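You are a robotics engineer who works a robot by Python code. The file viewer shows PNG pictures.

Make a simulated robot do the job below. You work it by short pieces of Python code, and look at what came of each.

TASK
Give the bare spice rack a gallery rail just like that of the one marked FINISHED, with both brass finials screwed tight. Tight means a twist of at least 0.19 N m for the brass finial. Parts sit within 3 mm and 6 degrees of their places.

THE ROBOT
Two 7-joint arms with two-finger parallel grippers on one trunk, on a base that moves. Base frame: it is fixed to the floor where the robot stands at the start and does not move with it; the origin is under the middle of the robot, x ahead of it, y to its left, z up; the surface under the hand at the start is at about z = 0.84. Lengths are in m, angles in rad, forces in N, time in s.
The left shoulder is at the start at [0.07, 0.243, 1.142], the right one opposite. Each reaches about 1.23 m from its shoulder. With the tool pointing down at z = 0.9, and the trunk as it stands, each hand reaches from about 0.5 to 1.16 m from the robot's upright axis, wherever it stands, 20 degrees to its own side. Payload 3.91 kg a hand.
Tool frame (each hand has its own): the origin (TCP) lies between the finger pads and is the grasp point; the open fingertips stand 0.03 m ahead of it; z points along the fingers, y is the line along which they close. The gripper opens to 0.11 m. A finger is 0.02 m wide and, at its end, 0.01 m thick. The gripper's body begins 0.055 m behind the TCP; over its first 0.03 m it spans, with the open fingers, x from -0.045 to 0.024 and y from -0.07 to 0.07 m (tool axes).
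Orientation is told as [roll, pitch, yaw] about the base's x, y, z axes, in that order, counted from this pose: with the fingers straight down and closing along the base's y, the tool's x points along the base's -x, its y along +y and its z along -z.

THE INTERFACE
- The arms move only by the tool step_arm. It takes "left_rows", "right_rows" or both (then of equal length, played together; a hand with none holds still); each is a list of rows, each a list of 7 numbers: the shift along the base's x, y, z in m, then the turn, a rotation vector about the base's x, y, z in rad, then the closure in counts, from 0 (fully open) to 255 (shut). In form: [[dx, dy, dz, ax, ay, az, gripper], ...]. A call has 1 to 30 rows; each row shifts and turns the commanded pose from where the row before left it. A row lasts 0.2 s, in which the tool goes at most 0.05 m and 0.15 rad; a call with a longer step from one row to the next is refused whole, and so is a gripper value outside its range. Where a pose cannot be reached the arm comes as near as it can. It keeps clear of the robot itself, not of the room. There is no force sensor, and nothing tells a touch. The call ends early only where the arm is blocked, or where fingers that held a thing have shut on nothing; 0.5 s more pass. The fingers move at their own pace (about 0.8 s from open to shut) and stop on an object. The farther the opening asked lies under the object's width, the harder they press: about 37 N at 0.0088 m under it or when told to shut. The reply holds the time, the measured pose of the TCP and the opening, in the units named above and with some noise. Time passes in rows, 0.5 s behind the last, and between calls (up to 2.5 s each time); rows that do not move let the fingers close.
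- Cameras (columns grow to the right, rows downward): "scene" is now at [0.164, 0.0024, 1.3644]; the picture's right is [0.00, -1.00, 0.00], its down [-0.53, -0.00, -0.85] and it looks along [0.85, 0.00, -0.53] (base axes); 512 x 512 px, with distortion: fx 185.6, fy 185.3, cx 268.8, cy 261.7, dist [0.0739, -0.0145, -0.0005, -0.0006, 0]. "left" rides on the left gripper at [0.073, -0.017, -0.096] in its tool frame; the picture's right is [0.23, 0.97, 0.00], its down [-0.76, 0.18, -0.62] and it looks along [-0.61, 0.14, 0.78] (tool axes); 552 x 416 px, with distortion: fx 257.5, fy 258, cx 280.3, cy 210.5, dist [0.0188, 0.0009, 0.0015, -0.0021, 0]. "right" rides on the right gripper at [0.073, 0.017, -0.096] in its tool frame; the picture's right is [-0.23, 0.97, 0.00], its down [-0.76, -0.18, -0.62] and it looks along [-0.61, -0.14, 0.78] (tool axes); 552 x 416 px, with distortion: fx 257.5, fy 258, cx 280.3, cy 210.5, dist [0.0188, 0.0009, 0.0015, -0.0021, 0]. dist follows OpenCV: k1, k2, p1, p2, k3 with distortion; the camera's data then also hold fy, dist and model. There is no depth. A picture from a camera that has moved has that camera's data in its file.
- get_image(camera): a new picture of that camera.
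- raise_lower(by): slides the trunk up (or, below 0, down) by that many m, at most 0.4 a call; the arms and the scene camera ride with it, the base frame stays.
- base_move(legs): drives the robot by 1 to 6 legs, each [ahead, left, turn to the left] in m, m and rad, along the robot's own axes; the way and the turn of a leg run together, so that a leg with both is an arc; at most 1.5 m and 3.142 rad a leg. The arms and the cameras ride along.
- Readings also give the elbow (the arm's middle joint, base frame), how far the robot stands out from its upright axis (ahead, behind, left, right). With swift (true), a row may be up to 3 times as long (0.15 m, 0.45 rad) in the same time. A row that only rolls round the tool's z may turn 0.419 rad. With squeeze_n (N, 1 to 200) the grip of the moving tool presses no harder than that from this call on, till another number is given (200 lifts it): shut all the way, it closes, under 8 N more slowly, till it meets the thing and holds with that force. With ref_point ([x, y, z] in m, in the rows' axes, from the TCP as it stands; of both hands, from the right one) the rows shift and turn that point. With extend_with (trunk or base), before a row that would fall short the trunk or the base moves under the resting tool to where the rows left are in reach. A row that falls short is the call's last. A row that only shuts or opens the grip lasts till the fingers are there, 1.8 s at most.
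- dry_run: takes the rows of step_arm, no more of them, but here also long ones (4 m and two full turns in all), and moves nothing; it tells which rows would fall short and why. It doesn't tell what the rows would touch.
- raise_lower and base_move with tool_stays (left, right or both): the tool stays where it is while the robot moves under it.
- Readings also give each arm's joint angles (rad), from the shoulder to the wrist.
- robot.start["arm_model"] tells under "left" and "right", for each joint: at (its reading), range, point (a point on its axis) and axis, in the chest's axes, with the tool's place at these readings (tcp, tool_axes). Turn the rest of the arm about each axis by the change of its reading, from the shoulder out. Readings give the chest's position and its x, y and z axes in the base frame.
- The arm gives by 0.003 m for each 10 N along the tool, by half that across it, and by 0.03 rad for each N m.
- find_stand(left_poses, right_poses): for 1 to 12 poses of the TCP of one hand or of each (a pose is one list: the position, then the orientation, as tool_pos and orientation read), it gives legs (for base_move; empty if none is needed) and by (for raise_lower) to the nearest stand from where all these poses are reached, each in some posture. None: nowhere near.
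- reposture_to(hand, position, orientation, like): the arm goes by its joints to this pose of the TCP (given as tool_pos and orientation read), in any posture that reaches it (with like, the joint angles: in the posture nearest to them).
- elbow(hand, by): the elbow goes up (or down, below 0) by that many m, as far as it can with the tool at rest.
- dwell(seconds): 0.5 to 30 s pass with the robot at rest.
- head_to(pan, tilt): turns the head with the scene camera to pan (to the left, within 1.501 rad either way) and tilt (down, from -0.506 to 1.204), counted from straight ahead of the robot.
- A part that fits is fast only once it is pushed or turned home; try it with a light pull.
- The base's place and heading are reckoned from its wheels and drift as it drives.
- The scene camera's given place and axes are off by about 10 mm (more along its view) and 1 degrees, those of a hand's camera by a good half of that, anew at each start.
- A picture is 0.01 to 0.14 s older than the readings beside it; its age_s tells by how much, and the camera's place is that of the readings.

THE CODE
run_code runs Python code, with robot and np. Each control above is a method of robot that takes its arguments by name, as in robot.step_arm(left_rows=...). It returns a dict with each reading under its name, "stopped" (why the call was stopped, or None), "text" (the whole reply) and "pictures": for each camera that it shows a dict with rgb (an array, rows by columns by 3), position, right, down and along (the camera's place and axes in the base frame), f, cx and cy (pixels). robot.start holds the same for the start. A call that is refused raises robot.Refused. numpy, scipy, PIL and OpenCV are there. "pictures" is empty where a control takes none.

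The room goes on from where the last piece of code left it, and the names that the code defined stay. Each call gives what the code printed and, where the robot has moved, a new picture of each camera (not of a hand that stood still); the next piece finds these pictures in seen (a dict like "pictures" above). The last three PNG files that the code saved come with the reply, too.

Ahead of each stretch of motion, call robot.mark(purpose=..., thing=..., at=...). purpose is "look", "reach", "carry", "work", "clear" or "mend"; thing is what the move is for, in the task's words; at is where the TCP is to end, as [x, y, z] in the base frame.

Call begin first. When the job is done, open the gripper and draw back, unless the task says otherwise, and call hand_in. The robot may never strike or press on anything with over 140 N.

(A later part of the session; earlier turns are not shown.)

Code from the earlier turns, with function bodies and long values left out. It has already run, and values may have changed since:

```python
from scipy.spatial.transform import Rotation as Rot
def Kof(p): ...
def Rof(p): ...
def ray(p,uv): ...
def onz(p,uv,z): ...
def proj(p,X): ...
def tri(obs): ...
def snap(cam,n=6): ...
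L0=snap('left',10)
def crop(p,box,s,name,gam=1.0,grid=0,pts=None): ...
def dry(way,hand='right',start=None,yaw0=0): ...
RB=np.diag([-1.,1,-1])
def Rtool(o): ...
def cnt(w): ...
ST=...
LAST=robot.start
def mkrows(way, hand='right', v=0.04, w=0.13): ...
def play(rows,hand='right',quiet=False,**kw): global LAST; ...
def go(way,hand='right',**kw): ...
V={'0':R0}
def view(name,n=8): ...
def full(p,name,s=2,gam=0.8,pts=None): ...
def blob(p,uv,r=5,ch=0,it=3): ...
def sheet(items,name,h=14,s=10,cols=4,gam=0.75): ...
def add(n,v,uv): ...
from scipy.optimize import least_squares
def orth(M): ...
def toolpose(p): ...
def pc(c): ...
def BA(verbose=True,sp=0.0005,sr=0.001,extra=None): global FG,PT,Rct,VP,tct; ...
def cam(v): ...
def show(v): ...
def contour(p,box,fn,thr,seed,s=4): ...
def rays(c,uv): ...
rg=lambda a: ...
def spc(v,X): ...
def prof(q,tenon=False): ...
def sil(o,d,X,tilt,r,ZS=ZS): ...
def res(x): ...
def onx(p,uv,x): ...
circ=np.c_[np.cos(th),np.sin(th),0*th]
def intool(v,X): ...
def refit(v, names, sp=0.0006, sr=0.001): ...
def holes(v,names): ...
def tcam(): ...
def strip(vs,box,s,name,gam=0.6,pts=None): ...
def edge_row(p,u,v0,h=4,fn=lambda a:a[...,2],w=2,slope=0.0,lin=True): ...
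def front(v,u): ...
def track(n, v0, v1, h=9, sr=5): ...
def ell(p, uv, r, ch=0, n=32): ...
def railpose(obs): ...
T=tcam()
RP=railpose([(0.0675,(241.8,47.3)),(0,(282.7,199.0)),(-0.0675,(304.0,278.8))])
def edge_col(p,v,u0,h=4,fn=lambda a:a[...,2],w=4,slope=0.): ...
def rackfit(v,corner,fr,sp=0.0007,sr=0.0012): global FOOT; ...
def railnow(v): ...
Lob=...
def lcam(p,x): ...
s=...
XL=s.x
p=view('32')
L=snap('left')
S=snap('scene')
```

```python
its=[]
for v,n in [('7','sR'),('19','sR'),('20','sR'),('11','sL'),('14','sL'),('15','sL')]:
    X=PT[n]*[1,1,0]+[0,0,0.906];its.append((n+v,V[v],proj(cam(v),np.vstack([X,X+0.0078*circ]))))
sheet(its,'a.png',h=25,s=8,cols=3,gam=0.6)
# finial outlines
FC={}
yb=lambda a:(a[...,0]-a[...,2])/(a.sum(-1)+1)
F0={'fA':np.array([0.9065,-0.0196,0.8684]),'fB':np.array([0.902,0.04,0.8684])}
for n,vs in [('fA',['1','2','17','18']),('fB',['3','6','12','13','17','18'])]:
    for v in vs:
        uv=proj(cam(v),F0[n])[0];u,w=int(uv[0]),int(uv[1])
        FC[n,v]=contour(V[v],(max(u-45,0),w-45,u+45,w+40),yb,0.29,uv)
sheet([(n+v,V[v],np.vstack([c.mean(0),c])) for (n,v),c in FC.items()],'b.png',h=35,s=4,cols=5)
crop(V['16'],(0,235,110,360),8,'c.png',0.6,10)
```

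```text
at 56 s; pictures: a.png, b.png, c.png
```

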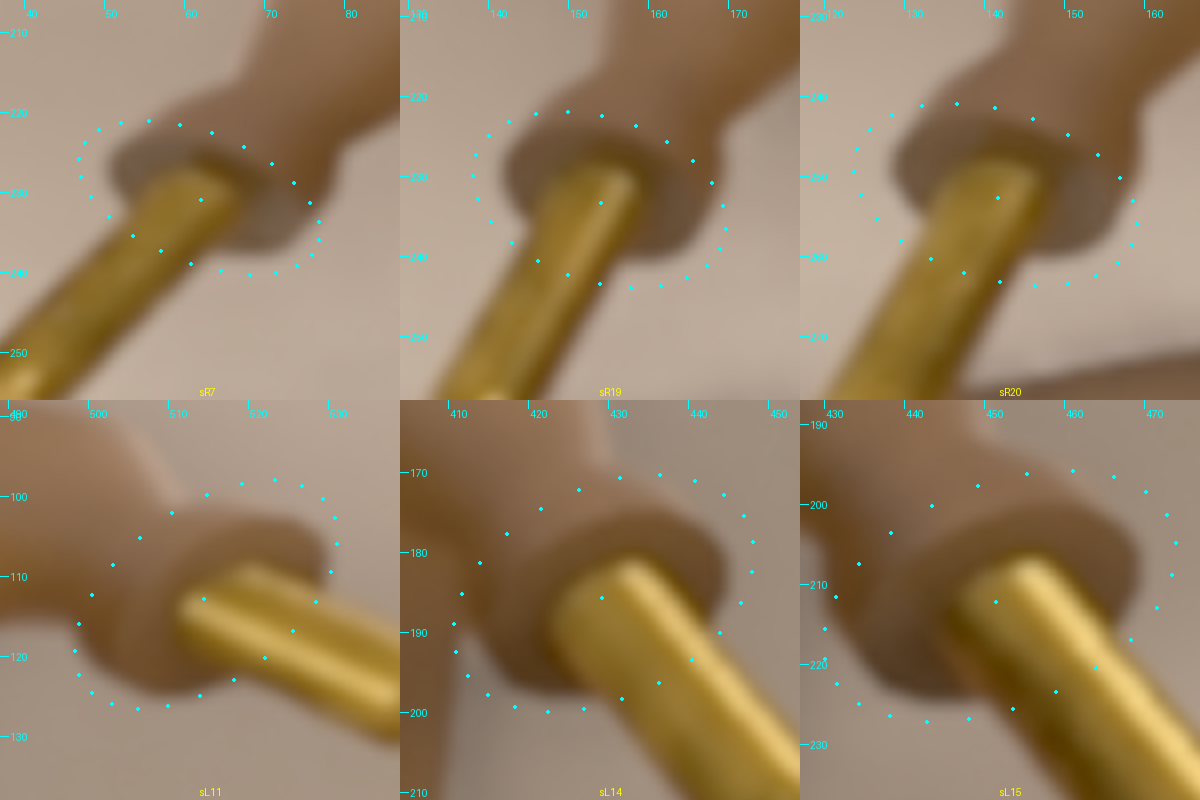

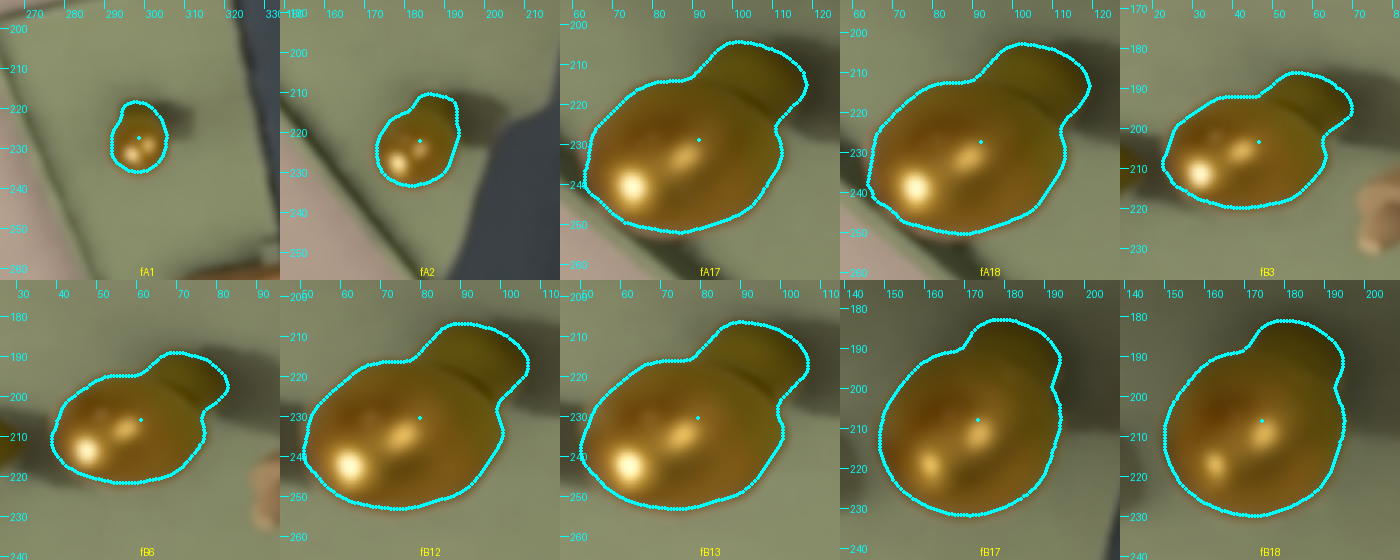

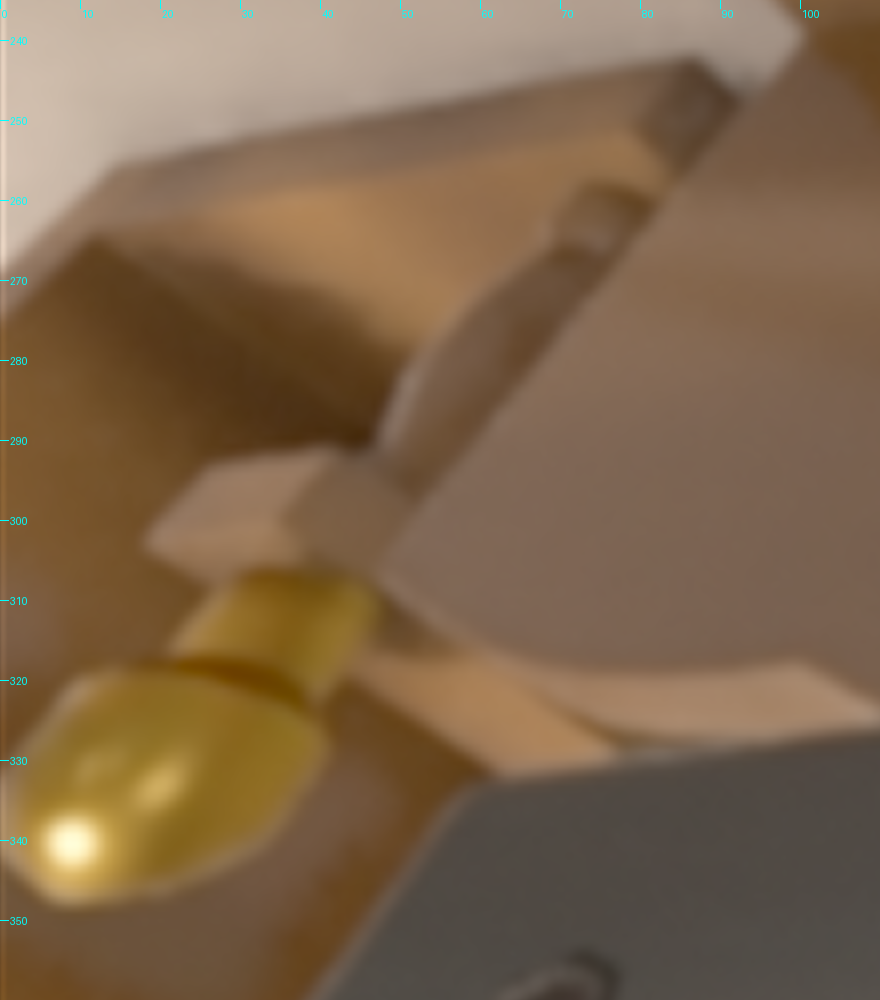

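```python
ZF=np.linspace(-0.004,0.045,246)
def fprof(q):
    rc,hc,rb,zb,hl,hu=q
    col=np.where(ZF<0,rc+ZF*10,np.where(ZF<hc+0.005,rc,-1))
    t=1-((ZF-zb)/np.where(ZF<zb,hl,hu))**2
    return np.maximum(col,np.where(t>0,rb*np.sqrt(np.clip(t,0,None)),t*0.01))
FR={k:rays(cam(k[1]),c) for k,c in FC.items()};fv=sorted({k[1] for k in FC})
q0=np.array([0.008,0.012,0.012,0.019,0.008,0.014])
def res(x):
    r=fprof(x[:6]);o=[(x[:6]-q0)/0.004,x[11:]/0.00015]
    for (n,v),(oo,d) in FR.items():
        i=['fA','fB'].index(n);j=fv.index(v)
        o.append(sil(oo+x[11+3*j:14+3*j],d,np.r_[x[6+2*i:8+2*i],x[10]],(0,0),r,ZF)/0.0005)
    return np.concatenate(o)
s=least_squares(res,np.r_[q0,0.9065,-0.0196,0.902,0.04,0.849,np.zeros(3*len(fv))],loss='soft_l1',x_scale=0.001)
print(s.x[:6]*1000,s.x[6:11],np.std(s.fun),s.x[11:].reshape(-1,3)*1000);QF=s.x[:6];FA=np.r_[s.x[6:8],s.x[10]];FB=s.x[8:11].copy()
def wire(X,q,zs=(0,0.006,0.012,0.016,0.02,0.025,0.03,0.033)):
    r=fprof(q);return np.vstack([X+[0,0,z]+max(np.interp(z,ZF,r),0)*circ for z in zs])
Xf=np.array([0.7667,-0.1977,0.9155])
sheet([('fin',V[v],proj(cam(v),np.vstack([Xf+[0,0,0.015],wire(Xf,QF)]))) for v in ['16','11','25','1']]+[('B',V['17'],proj(cam('17'),np.vstack([FB+[0,0,0.015],wire(FB,QF)])))],'a.png',h=35,s=6,cols=3,gam=0.6)
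print(LAST['text'])
```

```text
[ 7.1494 12.     11.9049 20.0206 11.7399 13.1425] [ 0.906  -0.0187  0.9015  0.0407  0.8493] 0.7250411832256538 [[ 0.2015  0.3347  0.4858]
 [ 0.4638  0.2374 -0.1126]
 [-0.598  -0.1218  0.1418]
 [ 0.0246 -0.1773 -0.4058]
 [ 0.3412  0.0529 -0.5741]
 [-0.0205  0.0192  0.0637]
 [-0.2265 -0.0782  0.0463]
 [-0.295  -0.0582  0.0271]]
time_s: 56.1
left_tool_pos: [0.5938, 0.3905, 1.1403]
left_orientation: [-0.001, 0.002, 0.0]
left_width: 0.1099
left_joint angles: [1.363, 1.19, -0.897, 2.131, 1.765, -2.014, 0.956]
left_elbow: [0.2975, 0.7328, 1.1153]
right_tool_pos: [0.6637, 0.0039, 0.9336]
right_orientation: [0.004, 0.001, -1.576]
right_width: 0.0176
right_joint angles: [1.562, 0.541, -1.58, 1.981, -1.593, 1.555, -0.126]
right_elbow: [0.5565, -0.49, 1.1352]
right joints allow a turn about the tool's z of: [3.142, -2.793]
trunk travel left (down, up): [-0.587, 0.353]
robot x, y, heading: [0.0031, -0.0009, 0.003]
stands out: [0.72, 0.27, 0.831, 0.561]
chest position: [0.0085, 0.0019, 1.1383]
chest axes: [[1.0, -0.0001, -0.0079], [0.0, 1.0, -0.0024], [0.0079, 0.0024, 1.0]]
head pan, tilt: [0.003, 0.553]
at 56 s; pictures: a.png
```

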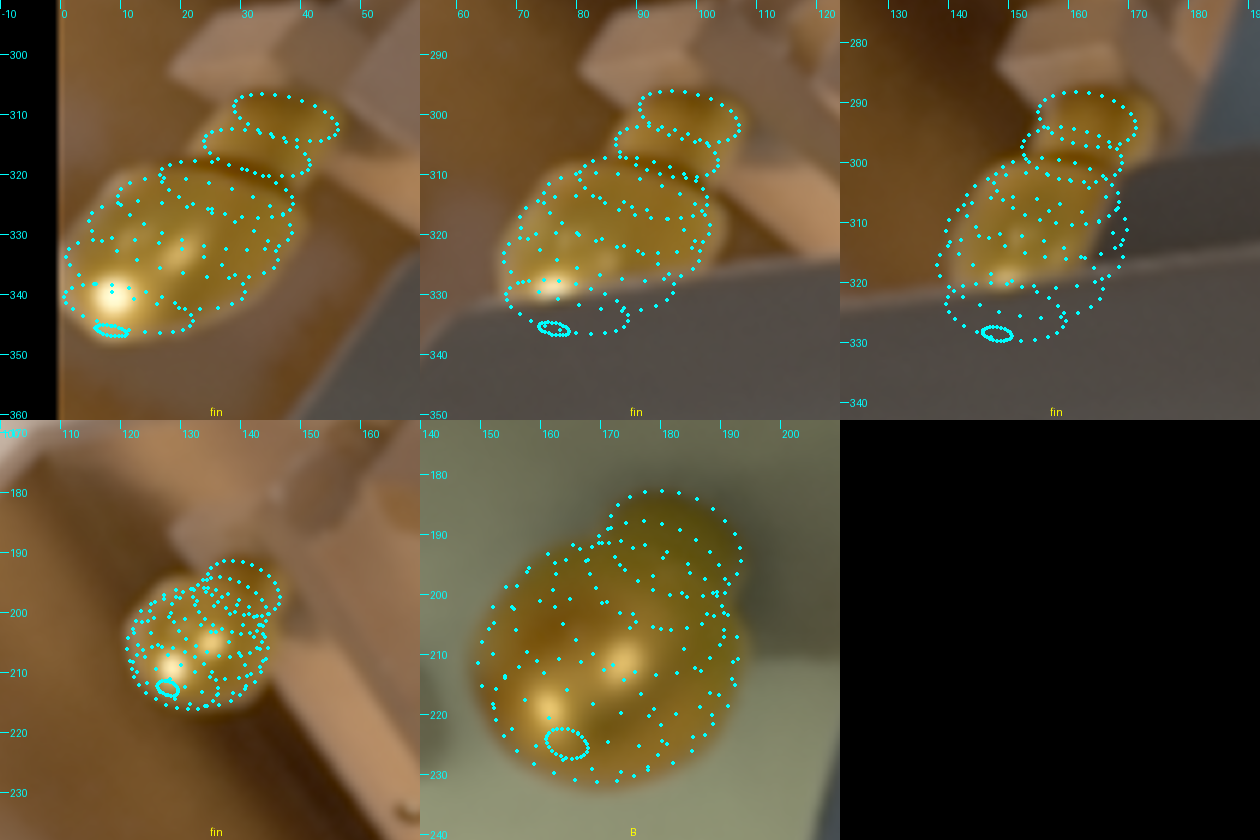

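```python
robot.mark(purpose='clear',thing='gallery rail',at=[0.666,0.004,0.99])
r=go([dict(p=(0.6659,0.0042,0.9325),n=1),dict(g=cnt(0.038),n=1),dict(p=(0.6659,0.0042,0.955),n=1),dict(p=(0.675,0.0055,0.99),o=(0.002,0,-1.44),n=1),dict(p=(0.70,0.01,1.02),o=(0.002,0,-1.30),n=1)])
p=view('33');show('33');full(p,'a.png')
robot.mark(purpose='reach',thing='brass finial',at=[0.9015,0.0407,0.885])
r=go([dict(p=(0.79,0.024,1.03),o=(0.002,0,-0.88),n=3),dict(p=(0.87,0.036,0.995),o=(0.003,0,-0.45),n=3),dict(p=(0.902,0.041,0.935),o=(0.004,0,-0.03),n=3),dict(p=(0.9033,0.0412,0.885),o=(0.004,0,0),n=3)])
p=view('34');show('34');print(intool('34',FB)*1000)
crop(p,(230,140,340,250),9,'b.png',0.6,10,proj(cam('34'),wire(FB,QF,(0,0.016,0.02,0.025))))
```

```text
stopped None | cmd [0.7  0.01 1.02] [ 0.002  0.    -1.3  ] 
  meas [0.6991, 0.0099, 1.0199] [-0.002, 0.002, -1.3] err mm [-0.9 -0.1 -0.1] w 0.0381 
  q [1.641, 0.513, -1.503, 1.888, -1.489, 1.644, -0.461] chest [0.0107, 0.004, 1.1395]
true tcp [0.6988 0.0085 1.0194] [-0.001   0.0003 -1.298 ] err mm [-1.1977 -1.5027 -0.6071]
stopped None | cmd [0.9033 0.0412 0.885 ] [ 0.004  0.    -0.   ] 
  meas [0.9011, 0.0417, 0.8841] [0.0, 0.001, 0.001] err mm [-2.2  0.5 -0.9] w 0.0381 
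  q [1.501, 0.3, -1.571, 1.316, -1.637, 1.525, -2.124] chest [0.0105, 0.0044, 1.1408]
true tcp [0.9003 0.041  0.8841] [-0.0002 -0.001  -0.    ] err mm [-3.0022 -0.2252 -0.9211]
[-1.197  -0.2196 34.8206]
at 61 s; pictures: scene, right, a.png, b.png
```

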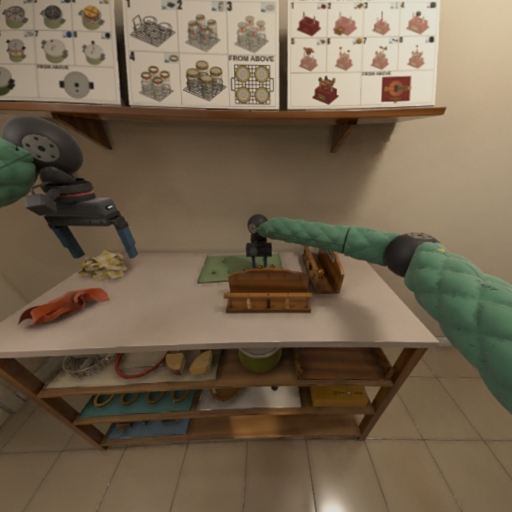

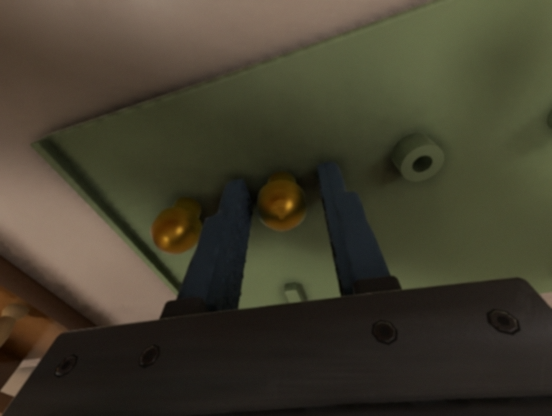

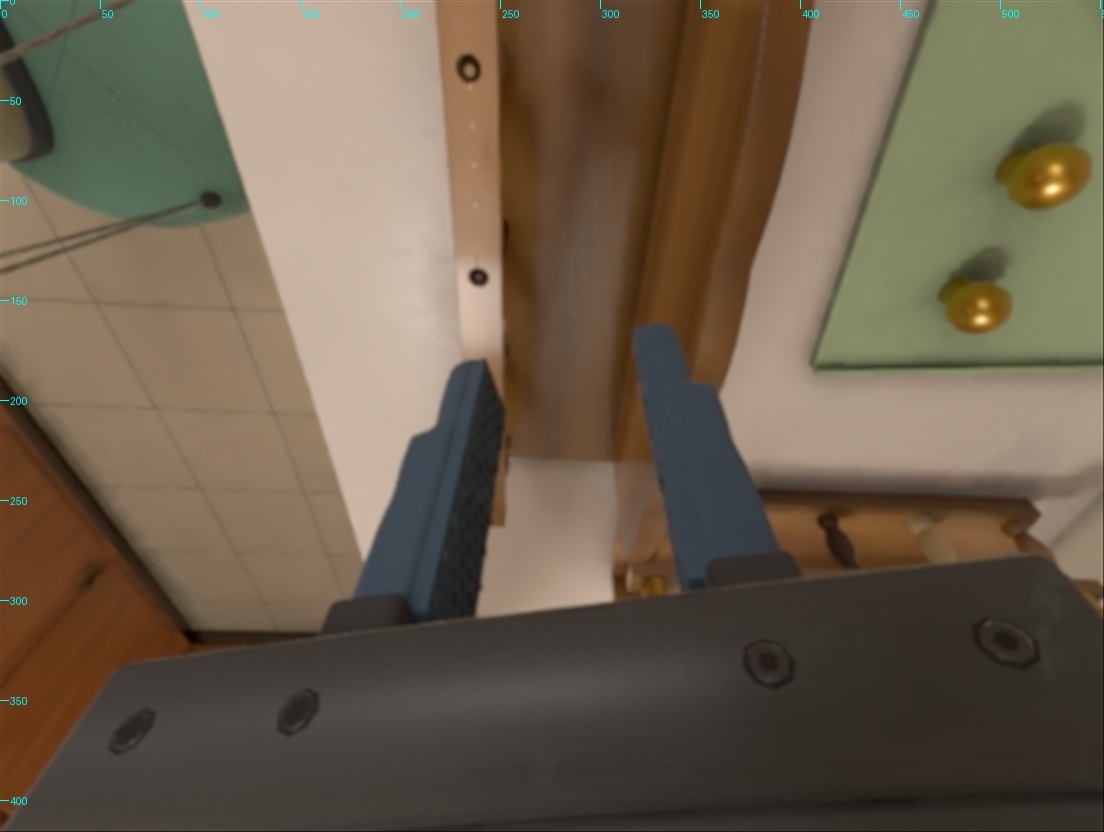

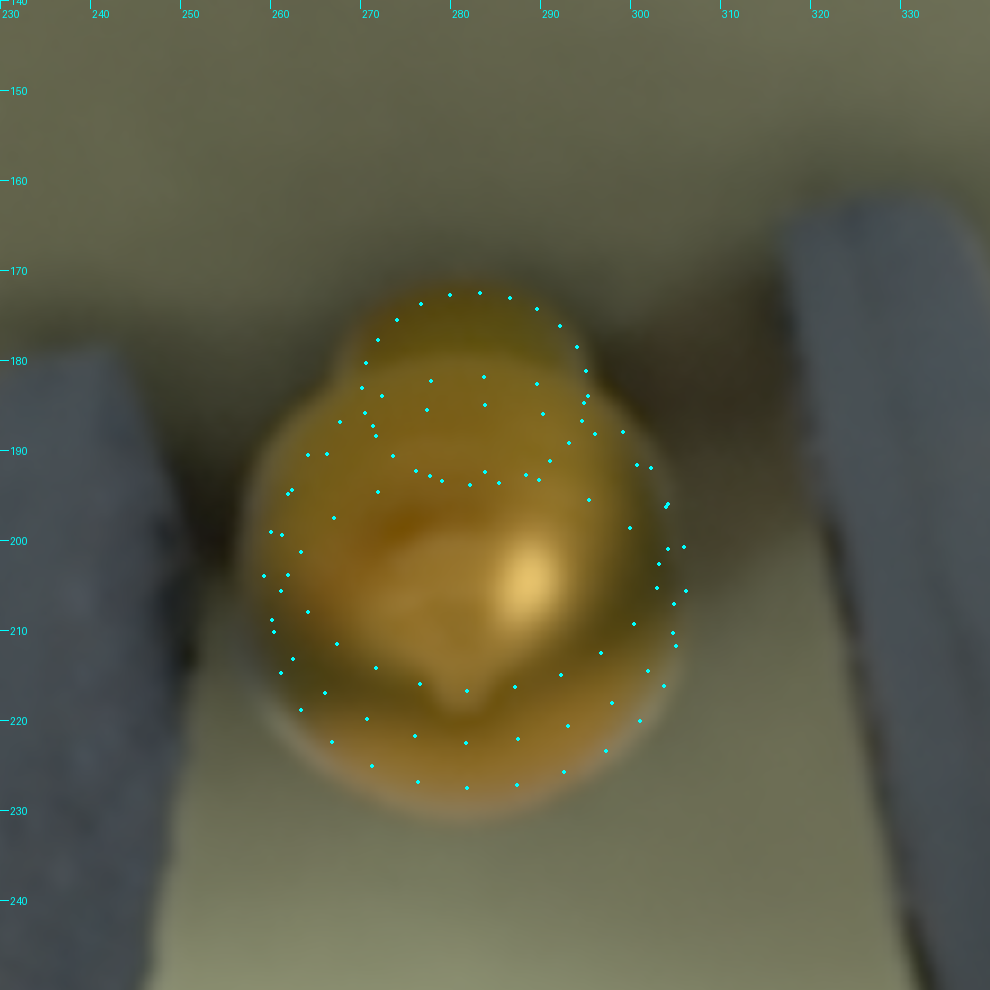

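```python
for n,v in [('fA','33'),('fB','33'),('fB','34'),('fA','34')]:
    uv=proj(cam(v),F0[n])[0];u,w=int(uv[0]),int(uv[1])
    FC[n,v]=contour(V[v],(max(u-45,0),w-45,min(u+45,551),w+40),yb,0.25,uv)
KN=np.array([0.0115,0.014,0.017,0.02,0.023,0.026,0.029,0.032,0.034])
def fprof(q):
    rc=q[0];r=np.interp(ZF,np.r_[0,0.009,KN,0.036],np.r_[rc,rc,q[1:],-0.004])
    return np.where(ZF<0,rc+ZF*10,r)
def fres(FR,fv,x):
    r=fprof(x[:10]);o=[(x[:10]-q0)/0.0005,[x[15]/0.0005],x[16:]/0.0001]
    for (n,v),(oo,d) in FR.items():
        i=['fA','fB'].index(n);j=fv.index(v);X=np.r_[x[10+2*i:12+2*i],x[14]]
        o.append((sil(oo+x[16+3*j:19+3*j],d,X,(0,0),r,ZF)-x[15]*np.linalg.norm(X-oo))/0.0005)
    return np.concatenate(o)
FR={k:rays(cam(k[1]),c) for k,c in FC.items()};fv=sorted({k[1] for k in FC})
q0=np.array([0.0078,0.010,0.0118,0.0124,0.0122,0.0115,0.0102,0.008,0.0045,0.001])
s=least_squares(lambda x:fres(FR,fv,x),np.r_[q0,FA[:2],FB,0,np.zeros(3*len(fv))],loss='soft_l1',x_scale=0.001)
print(s.x[:10]*1000,s.x[10:16],np.std(s.fun),fv,s.x[16:].reshape(-1,3)*1000);QF=s.x[:10];FA=np.r_[s.x[10:12],s.x[14]];FB=s.x[12:15].copy()
j=fv.index('34');print('in tool',intool('34',FB-s.x[16+3*j:19+3*j])*1000)
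sheet([(n+v,V[v],np.vstack([c.mean(0),c])) for (n,v),c in FC.items() if v in('33','34')],'b.png',h=35,s=5,cols=4)
for z in (0.034,0.035,0.036): print(z,onz(T,(281.8,170.8),z)*1000,onz(T,(267,183),z)*1000,onz(T,(296,183),z)*1000)
```

```text
[ 8.1105  9.3668 11.5431 12.6311 12.4683 12.5819 11.4282  9.7285  5.754   1.    ] [ 0.9064 -0.0194  0.9019  0.0402  0.849  -0.0025] 1.002809259360837 ['1', '12', '13', '17', '18', '2', '3', '33', '34', '6'] [[ 0.1013 -0.0329  0.1673]
 [ 0.401   0.384  -0.0317]
 [-0.5724 -0.0589  0.1295]
 [-0.1874 -0.0604 -0.0314]
 [ 0.0508  0.2595 -0.0654]
 [-0.0347 -0.1855  0.0958]
 [-0.0977 -0.05   -0.0047]
 [ 0.0803  0.1929 -0.0937]
 [ 1.0886  0.0235 -0.0359]
 [-0.18   -0.0418 -0.0119]]
in tool [-0.4407 -0.781  35.0893]
0.034 [ 7.4196  1.1388 34.    ] [ 1.6045 -8.7183 34.    ] [-1.9395  7.2575 34.    ]
0.035 [ 6.8654  1.0133 35.    ] [ 1.0033 -8.9236 35.    ] [-2.5695  7.1815 35.    ]
0.036 [ 6.3112  0.8878 36.    ] [ 0.402  -9.1289 36.    ] [-3.1994  7.1055 36.    ]
at 61 s; pictures: b.png
```

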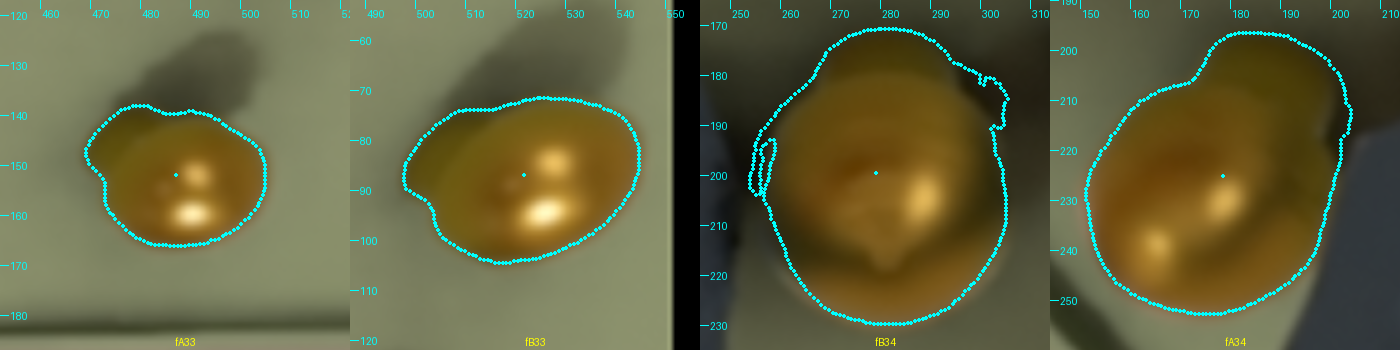

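```python
r=go([dict(p=(0.9040,0.0405,0.8856),g=cnt(0.032),n=1),dict(g=255,n=1)],squeeze_n=16)
p=view('35');show('35')
assert 0.02<r['right_width']<0.028
robot.mark(purpose='carry',thing='brass finial',at=[0.6658,0.1375,0.957])
r=go([dict(p=(0.903,0.041,0.905),n=1),dict(p=(0.89,0.046,0.945),o=(0.004,0,0.13),n=1),dict(p=(0.84,0.067,1.015),o=(0.003,0,0.41),n=2),dict(p=(0.78,0.091,1.035),o=(0.002,-0.001,0.69),n=2),dict(p=(0.705,0.122,1.025),o=(0.001,-0.002,0.97),n=2),dict(p=(0.6672,0.138,0.988),o=(0.001,-0.002,1.28),n=3)])
p=view('36');show('36');print(intool('36',PT['sL'])*1000)
full(p,'a.png');strip(['35','36'],(245,135,320,240),8,'b.png',pts=[None,proj(cam('36'),PT['sL'])])
```

```text
stopped None | cmd [0.904  0.0405 0.8856] [ 0.004  0.    -0.   ] 
  meas [0.902, 0.0396, 0.8851] [0.003, 0.004, -0.001] err mm [-2.  -0.9 -0.5] w 0.0242 
  q [1.501, 0.3, -1.569, 1.311, -1.632, 1.527, -2.131] chest [0.0107, 0.0043, 1.1408]
true tcp [0.9031 0.0402 0.8855] [0.0035 0.0026 0.0014] err mm [-0.9222 -0.2637 -0.1451]
stopped None | cmd [0.6672 0.138  0.988 ] [ 0.001 -0.002  1.28 ] 
  meas [0.6655, 0.1386, 0.9893] [-0.002, -0.003, 1.283] err mm [-1.7  0.6  1.3] w 0.0242 
  q [1.587, 0.293, -1.504, 1.824, -1.548, 1.628, -2.894] chest [0.0113, 0.0045, 1.1418]
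true tcp [0.6653 0.1381 0.9875] [-0.0004 -0.0046  1.2841] err mm [-1.8971  0.0969 -0.4577]
[ 1.1924 -0.7406 62.718 ]
at 65 s; pictures: scene, right, a.png, b.png
```

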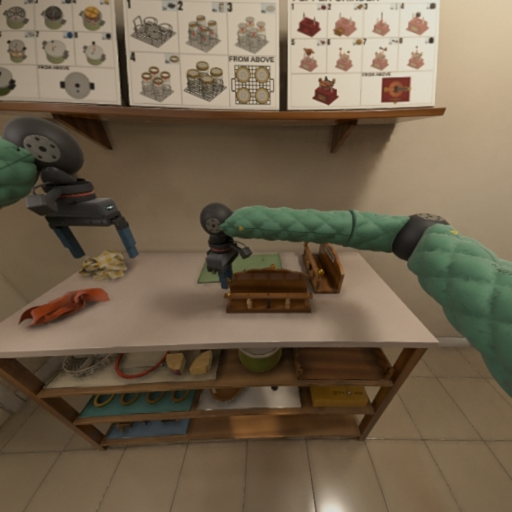

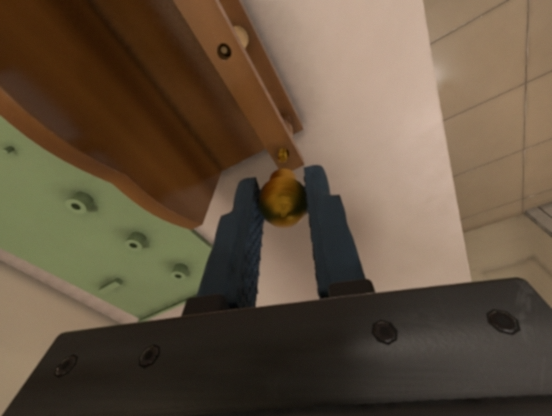

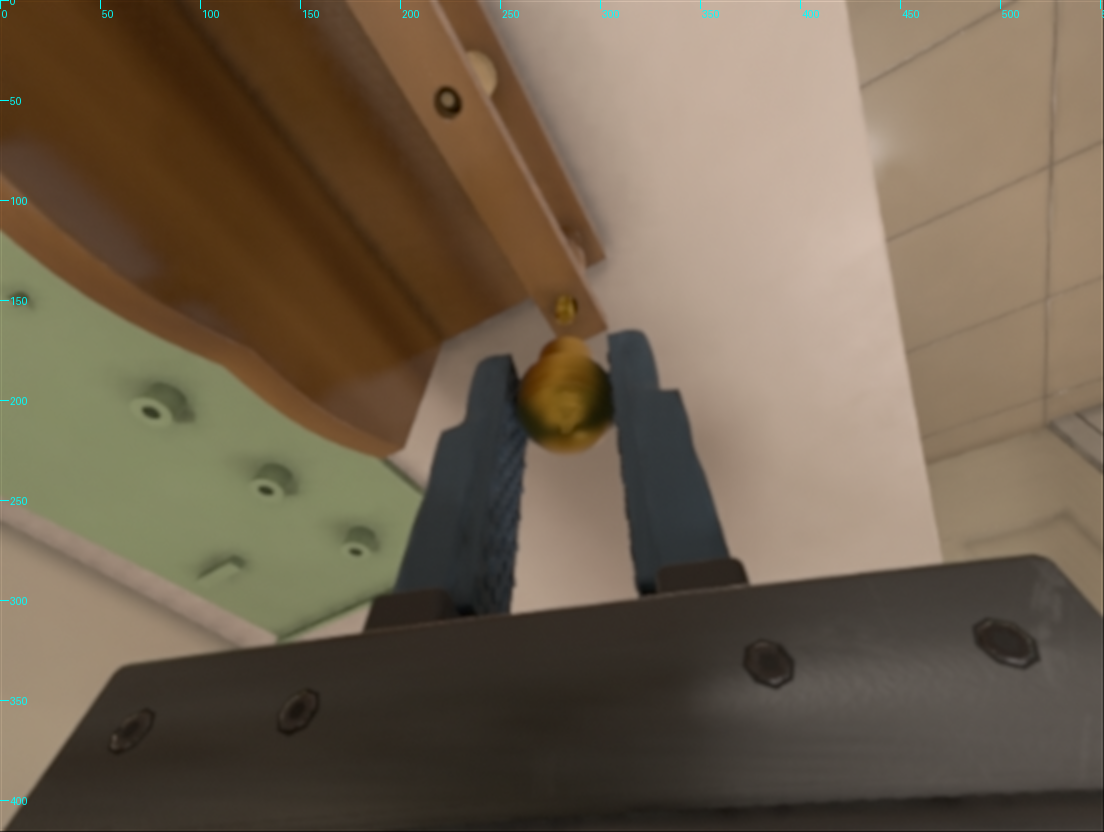

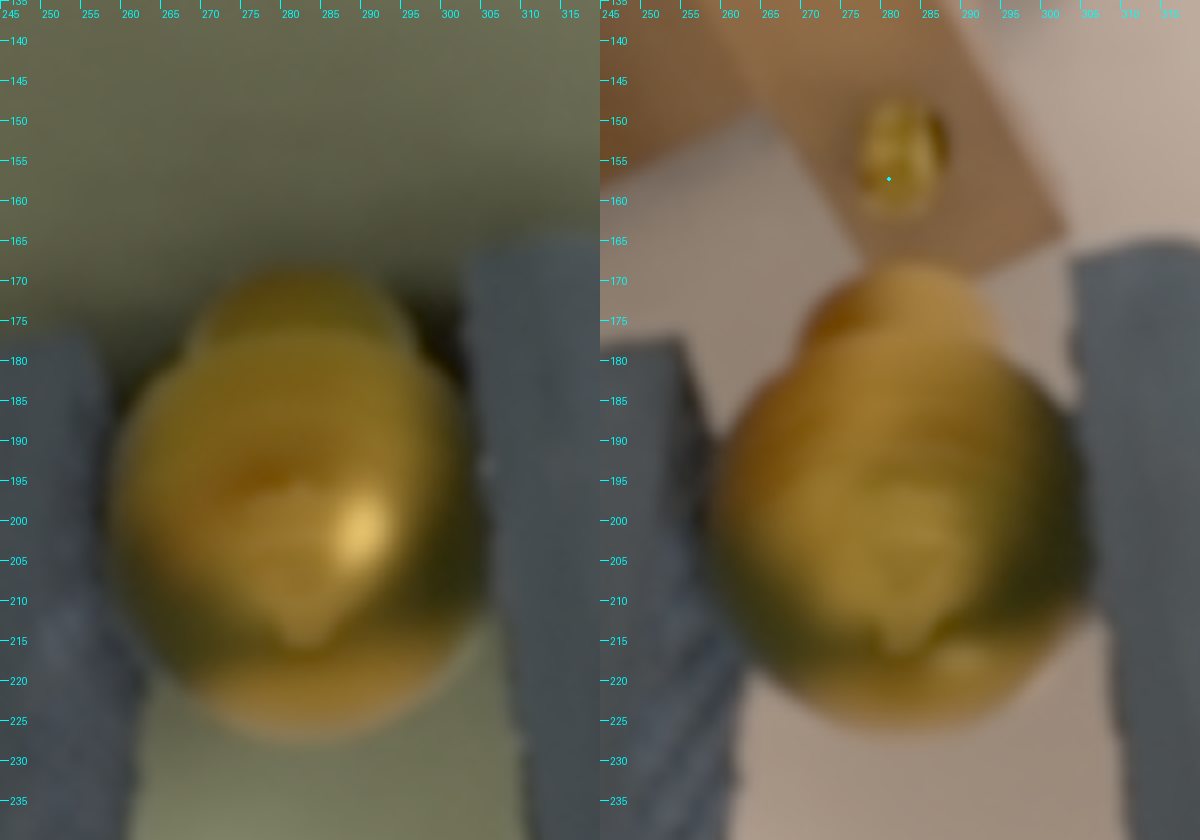

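```python
c4,ax=ell(V['36'],(224,51),11);print(c4,ax)
PT['q4']=np.array([0.6657,0.0703,0.9157]);add('q4','36',c4);add('sL','36',(282.0,157.5))
print('q4 33',onz(cam('33'),(234.6,34),0.9157),'q3',onz(cam('33'),(239.4,138.2),0.9157),'q4 36',onz(cam('36'),c4,0.9157),'sL',onz(cam('36'),(282,157.5),0.9247))
for z in (0.0625,0.0635,0.0645): print('stud',onz(T,(282,157.5),z)*1000,'q4',onz(T,c4,z+0.009)*1000,np.linalg.norm((onz(T,c4,z+0.009)-onz(T,(282,157.5),z))[:2]))
for z in (0.035,0.036,0.037): print('collar centre',(onz(T,(282.7,167.9),z)-0.0078*np.array([0.976,0.216,0]))*1000)
```

```text
[223.6614  50.9808] (13.946394920349121, 16.683406829833984)
q4 33 [0.6657 0.0705 0.9157] q3 [0.6651 0.0035 0.9157] q4 36 [0.6646 0.0719 0.9157] sL [0.6653 0.1374 0.9247]
stud [ 1.1325 -0.1797 62.5   ] q4 [ 64.058  -17.9715  71.5   ] 0.0653923372085189
stud [ 0.6409 -0.2903 63.5   ] q4 [ 63.9845 -18.1865  72.5   ] 0.06582315345512174
stud [ 0.1492 -0.401  64.5   ] q4 [ 63.911  -18.4014  73.5   ] 0.06625397240484361
collar centre [ 0.8978  0.1993 35.    ]
collar centre [ 0.3568  0.0808 36.    ]
collar centre [-0.1842 -0.0378 37.    ]
at 65 s; pictures: none, as the robot has not moved
```

```python
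r=go([dict(p=(0.6675,0.1378,0.968),n=2),dict(p=(0.6675,0.1378,0.9585),n=3)])
p=view('37');show('37');print(intool('37',PT['sL'])*1000)
strip(['36','37'],(245,135,320,240),8,'b.png')
L=snap('left');crop(L,(0,40,120,140),9,'a.png',0.7,10)
```

```text
stopped None | cmd [0.6675 0.1378 0.9585] [ 0.001 -0.002  1.28 ] 
  meas [0.6653, 0.138, 0.9587] [-0.001, -0.003, 1.282] err mm [-2.2  0.2  0.2] w 0.0242 
  q [1.557, 0.295, -1.529, 1.826, -1.581, 1.604, -2.892] chest [0.0113, 0.0043, 1.1418]
true tcp [0.6658 0.1375 0.9589] [ 0.0012 -0.0015  1.2835] err mm [-1.6818 -0.2705  0.388 ]
[ 0.5562 -0.1492 34.0673]
at 66 s; pictures: scene, right, b.png, a.png
```

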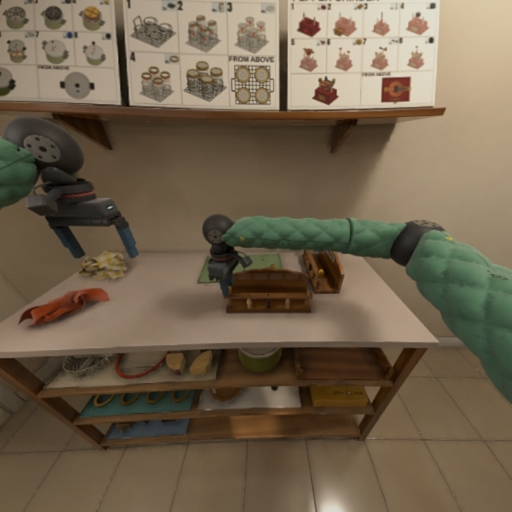

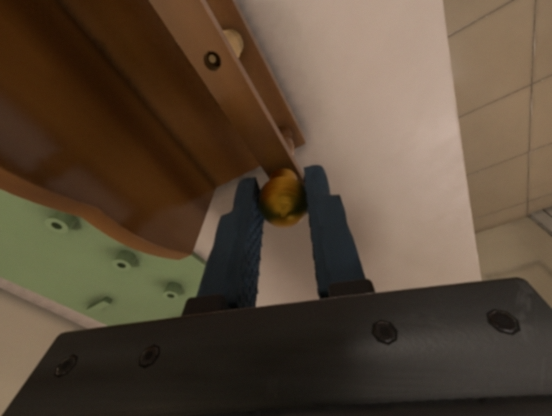

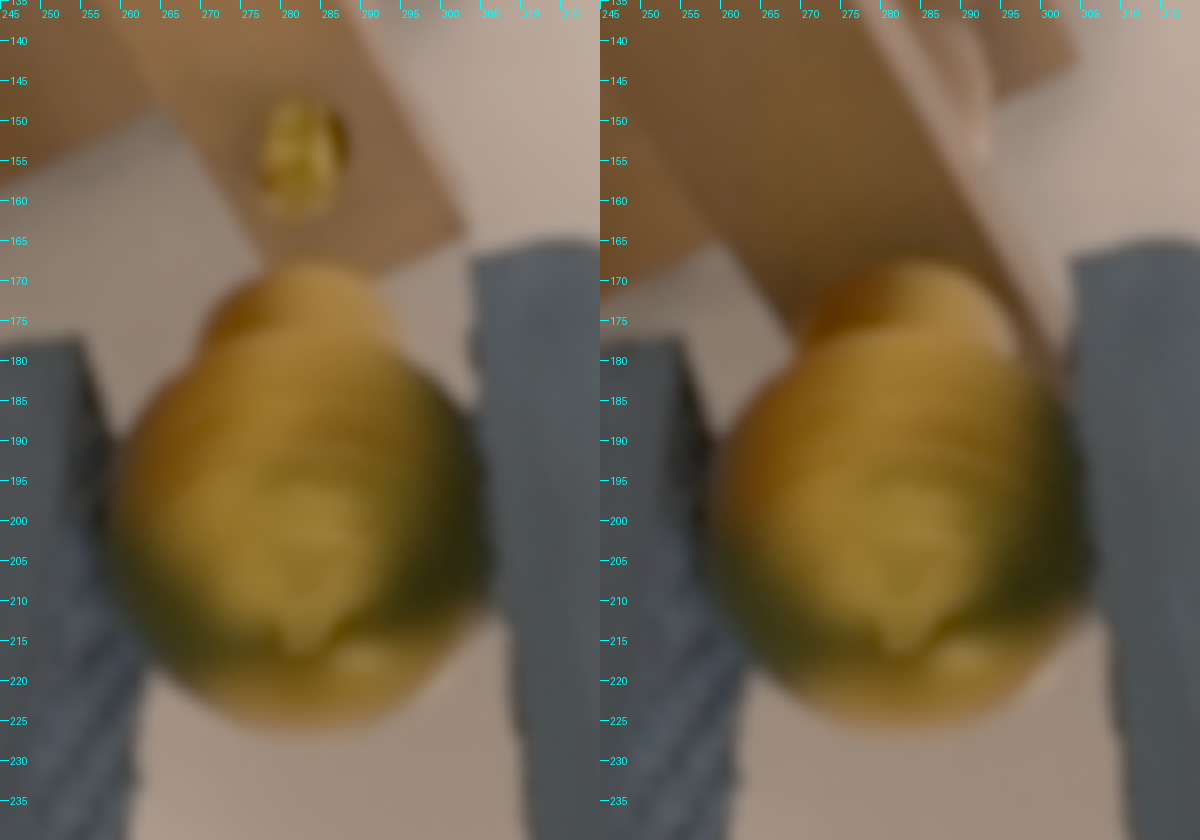

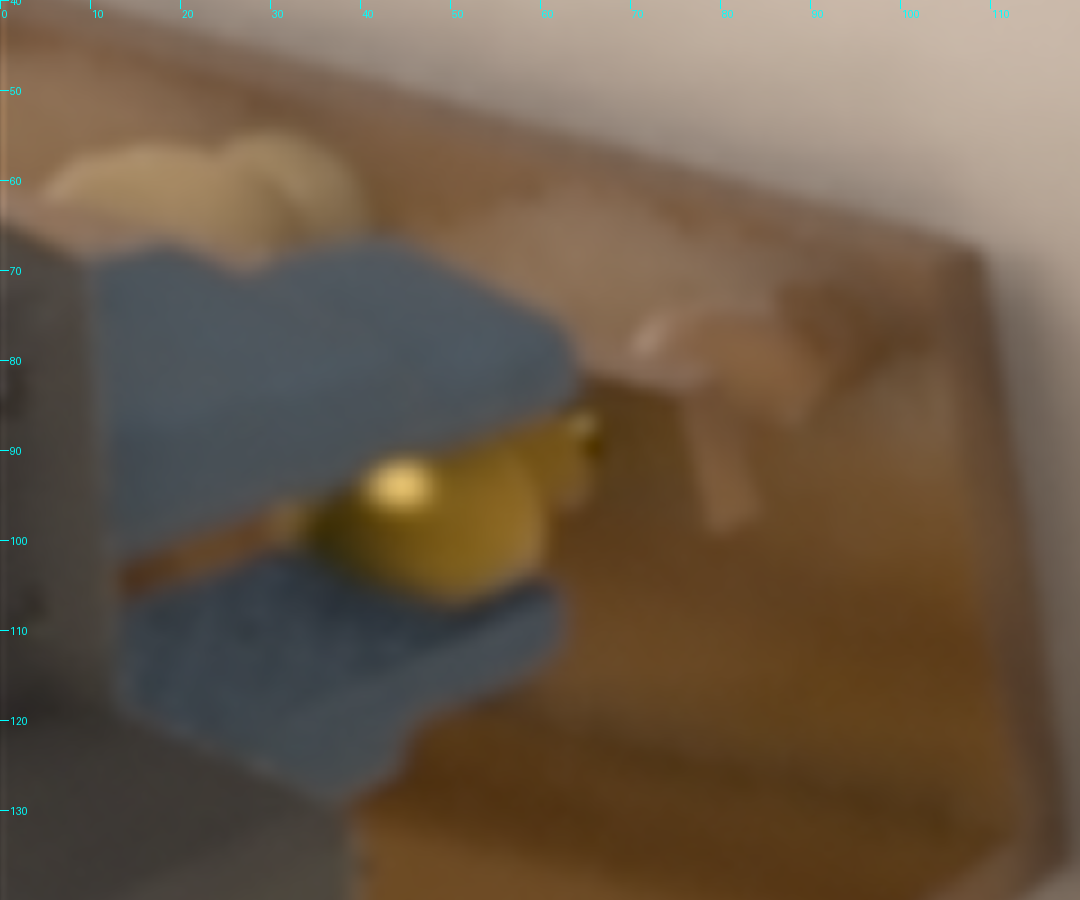

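```python
r=go([dict(p=(0.6675,0.1378,0.9545),n=2)])
p=view('38');show('38');print(intool('38',PT['sL'])*1000)
for v in ['37','38']:
    c4,ax=ell(V[v],proj(cam(v),PT['q4'])[0],13);print(v,c4,ax);add('q4',v,c4)
strip(['37','38'],(245,135,320,240),8,'b.png')
L=snap('left');crop(L,(0,40,120,140),9,'a.png',0.7,10)
```

```text
stopped None | cmd [0.6675 0.1378 0.9545] [ 0.001 -0.002  1.28 ] 
  meas [0.6662, 0.1384, 0.9557] [-0.001, -0.003, 1.282] err mm [-1.3  0.6  1.2] w 0.0242 
  q [1.553, 0.295, -1.531, 1.826, -1.587, 1.602, -2.892] chest [0.0112, 0.0043, 1.1418]
true tcp [0.6654 0.1383 0.9547] [ 0.0015 -0.0033  1.2818] err mm [-2.0536  0.5482  0.2185]
[ 1.2844 -0.7453 29.8935]
37 [211.805   60.4386] (16.717121124267578, 20.086570739746094)
38 [210.5817  61.0221] (17.029502868652344, 20.719482421875)
at 67 s; pictures: scene, right, b.png, a.png
```

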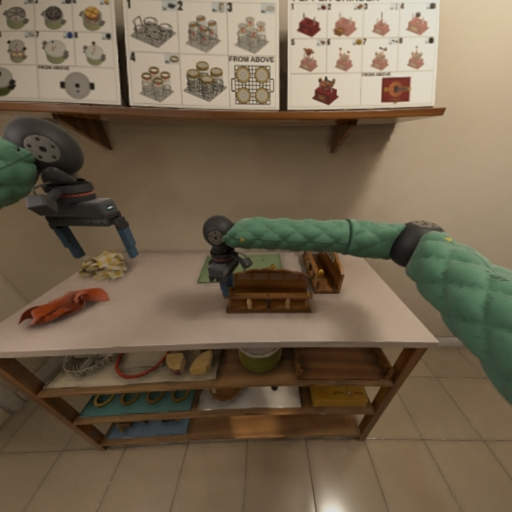

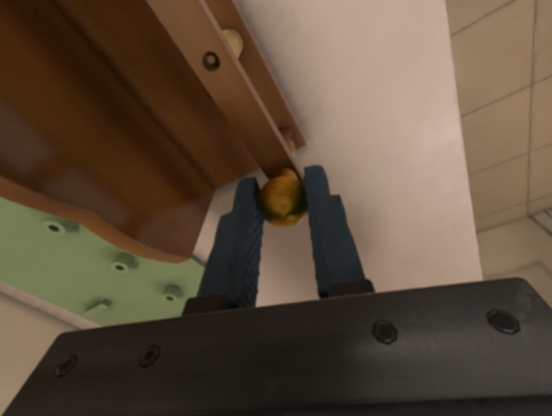

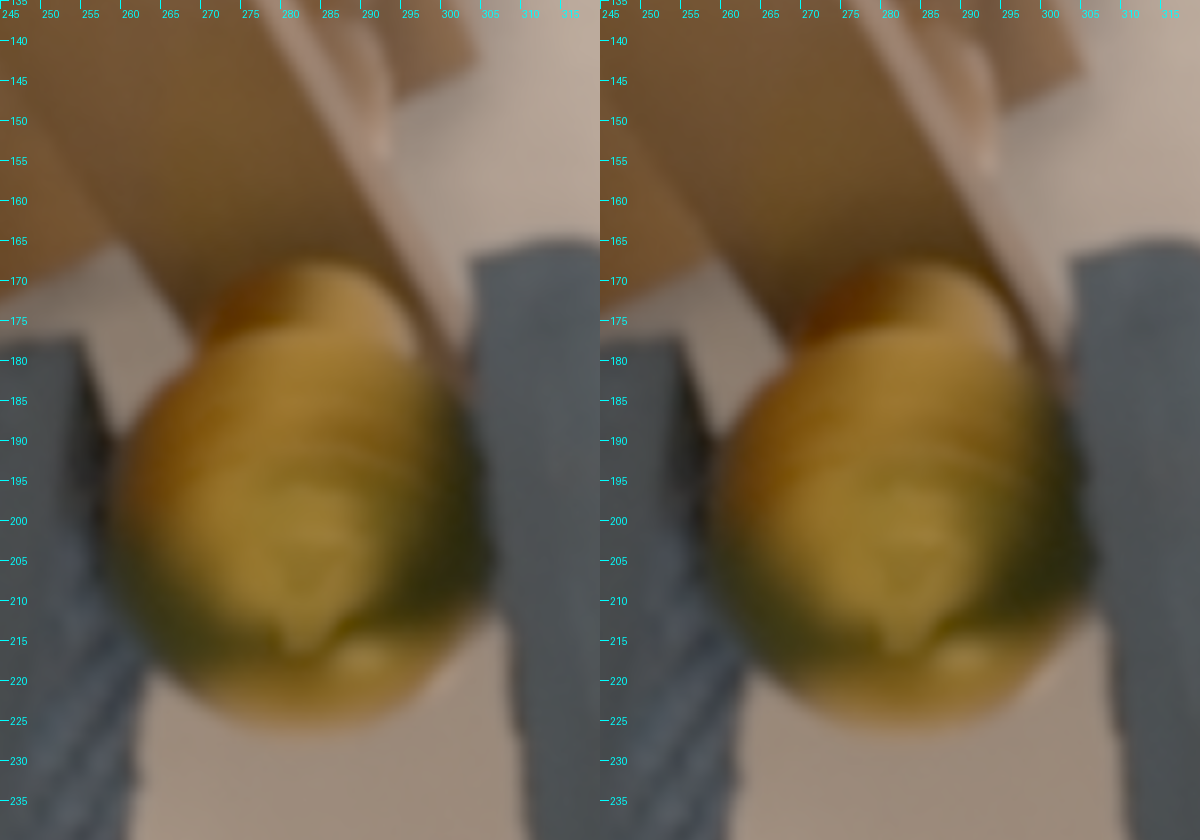

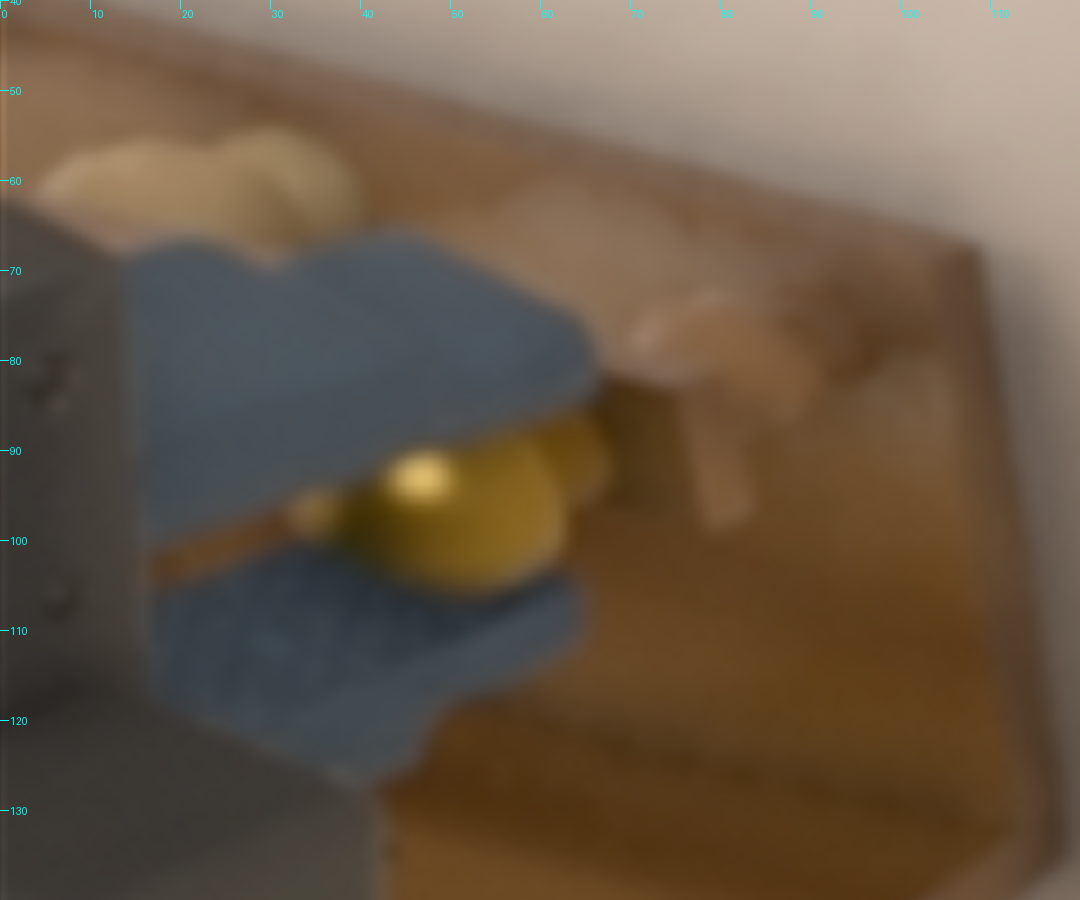

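```python
def spin(ang,dz=0.,step=0.38,g=None,pre=None,post=None,**kw):
    s=ST['right'];ax=s['R'].apply([0,0,1]);way=list(pre or [])
    p=np.array([w['p'] for w in way if 'p' in w][-1]) if any('p' in w for w in way) else s['p']
    w=dict(p=p+[0,0,dz],rv=ax*ang,n=int(np.ceil(abs(ang)/step-1e-9)))
    if g is not None:w['g']=g
    return go(way+[w]+list(post or []),**kw)
def status(v,left=True):
    global L,S
    p=view(v);a,b=show(v)
    e=(Rot.from_matrix(b@RB)*ST['right']['R'].inv()).as_rotvec();e2=(Rot.from_euler('xyz',LAST['right_orientation'])*ST['right']['R'].inv()).as_rotvec()
    print('rot err mrad (pic)',e*1000,'(reading)',e2*1000)
    L=snap('left');S=snap('scene',4);p['L']=L;p['S']=S
    return p
robot.mark(purpose='work',thing='brass finial',at=[0.6658,0.1375,0.952])
try:
    r=spin(-2.85,dz=-0.0008,pre=[dict(p=(0.6675,0.1378,0.953),n=1)])
except robot.Refused as e:
    print('refused',e)
    r=spin(-2.85,pre=[dict(p=(0.6675,0.1378,0.9525),n=1)])
p=status('39')
strip(['38','39'],(245,135,320,240),8,'b.png');crop(L,(0,40,130,170),7,'a.png',0.7,10)
```

```text
stopped None | cmd [0.6675 0.1378 0.9522] [-0.0004  0.0022 -1.57  ] 
  meas [0.6662, 0.1385, 0.9552] [0.0, -0.003, -1.566] err mm [-1.3  0.7  3. ] w 0.0242 
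  q [1.555, 0.291, -1.527, 1.824, -1.585, 1.611, -0.045] chest [0.0096, 0.0039, 1.1378]
true tcp [0.6653 0.1383 0.9548] [ 0.0008 -0.0014 -1.564 ] err mm [-2.221   0.4556  2.5848]
rot err mrad (pic) [-3.5499 -1.213   6.0422] (reading) [-5.202  -0.3974  3.9996]
at 69 s; pictures: scene, right, b.png, a.png
```

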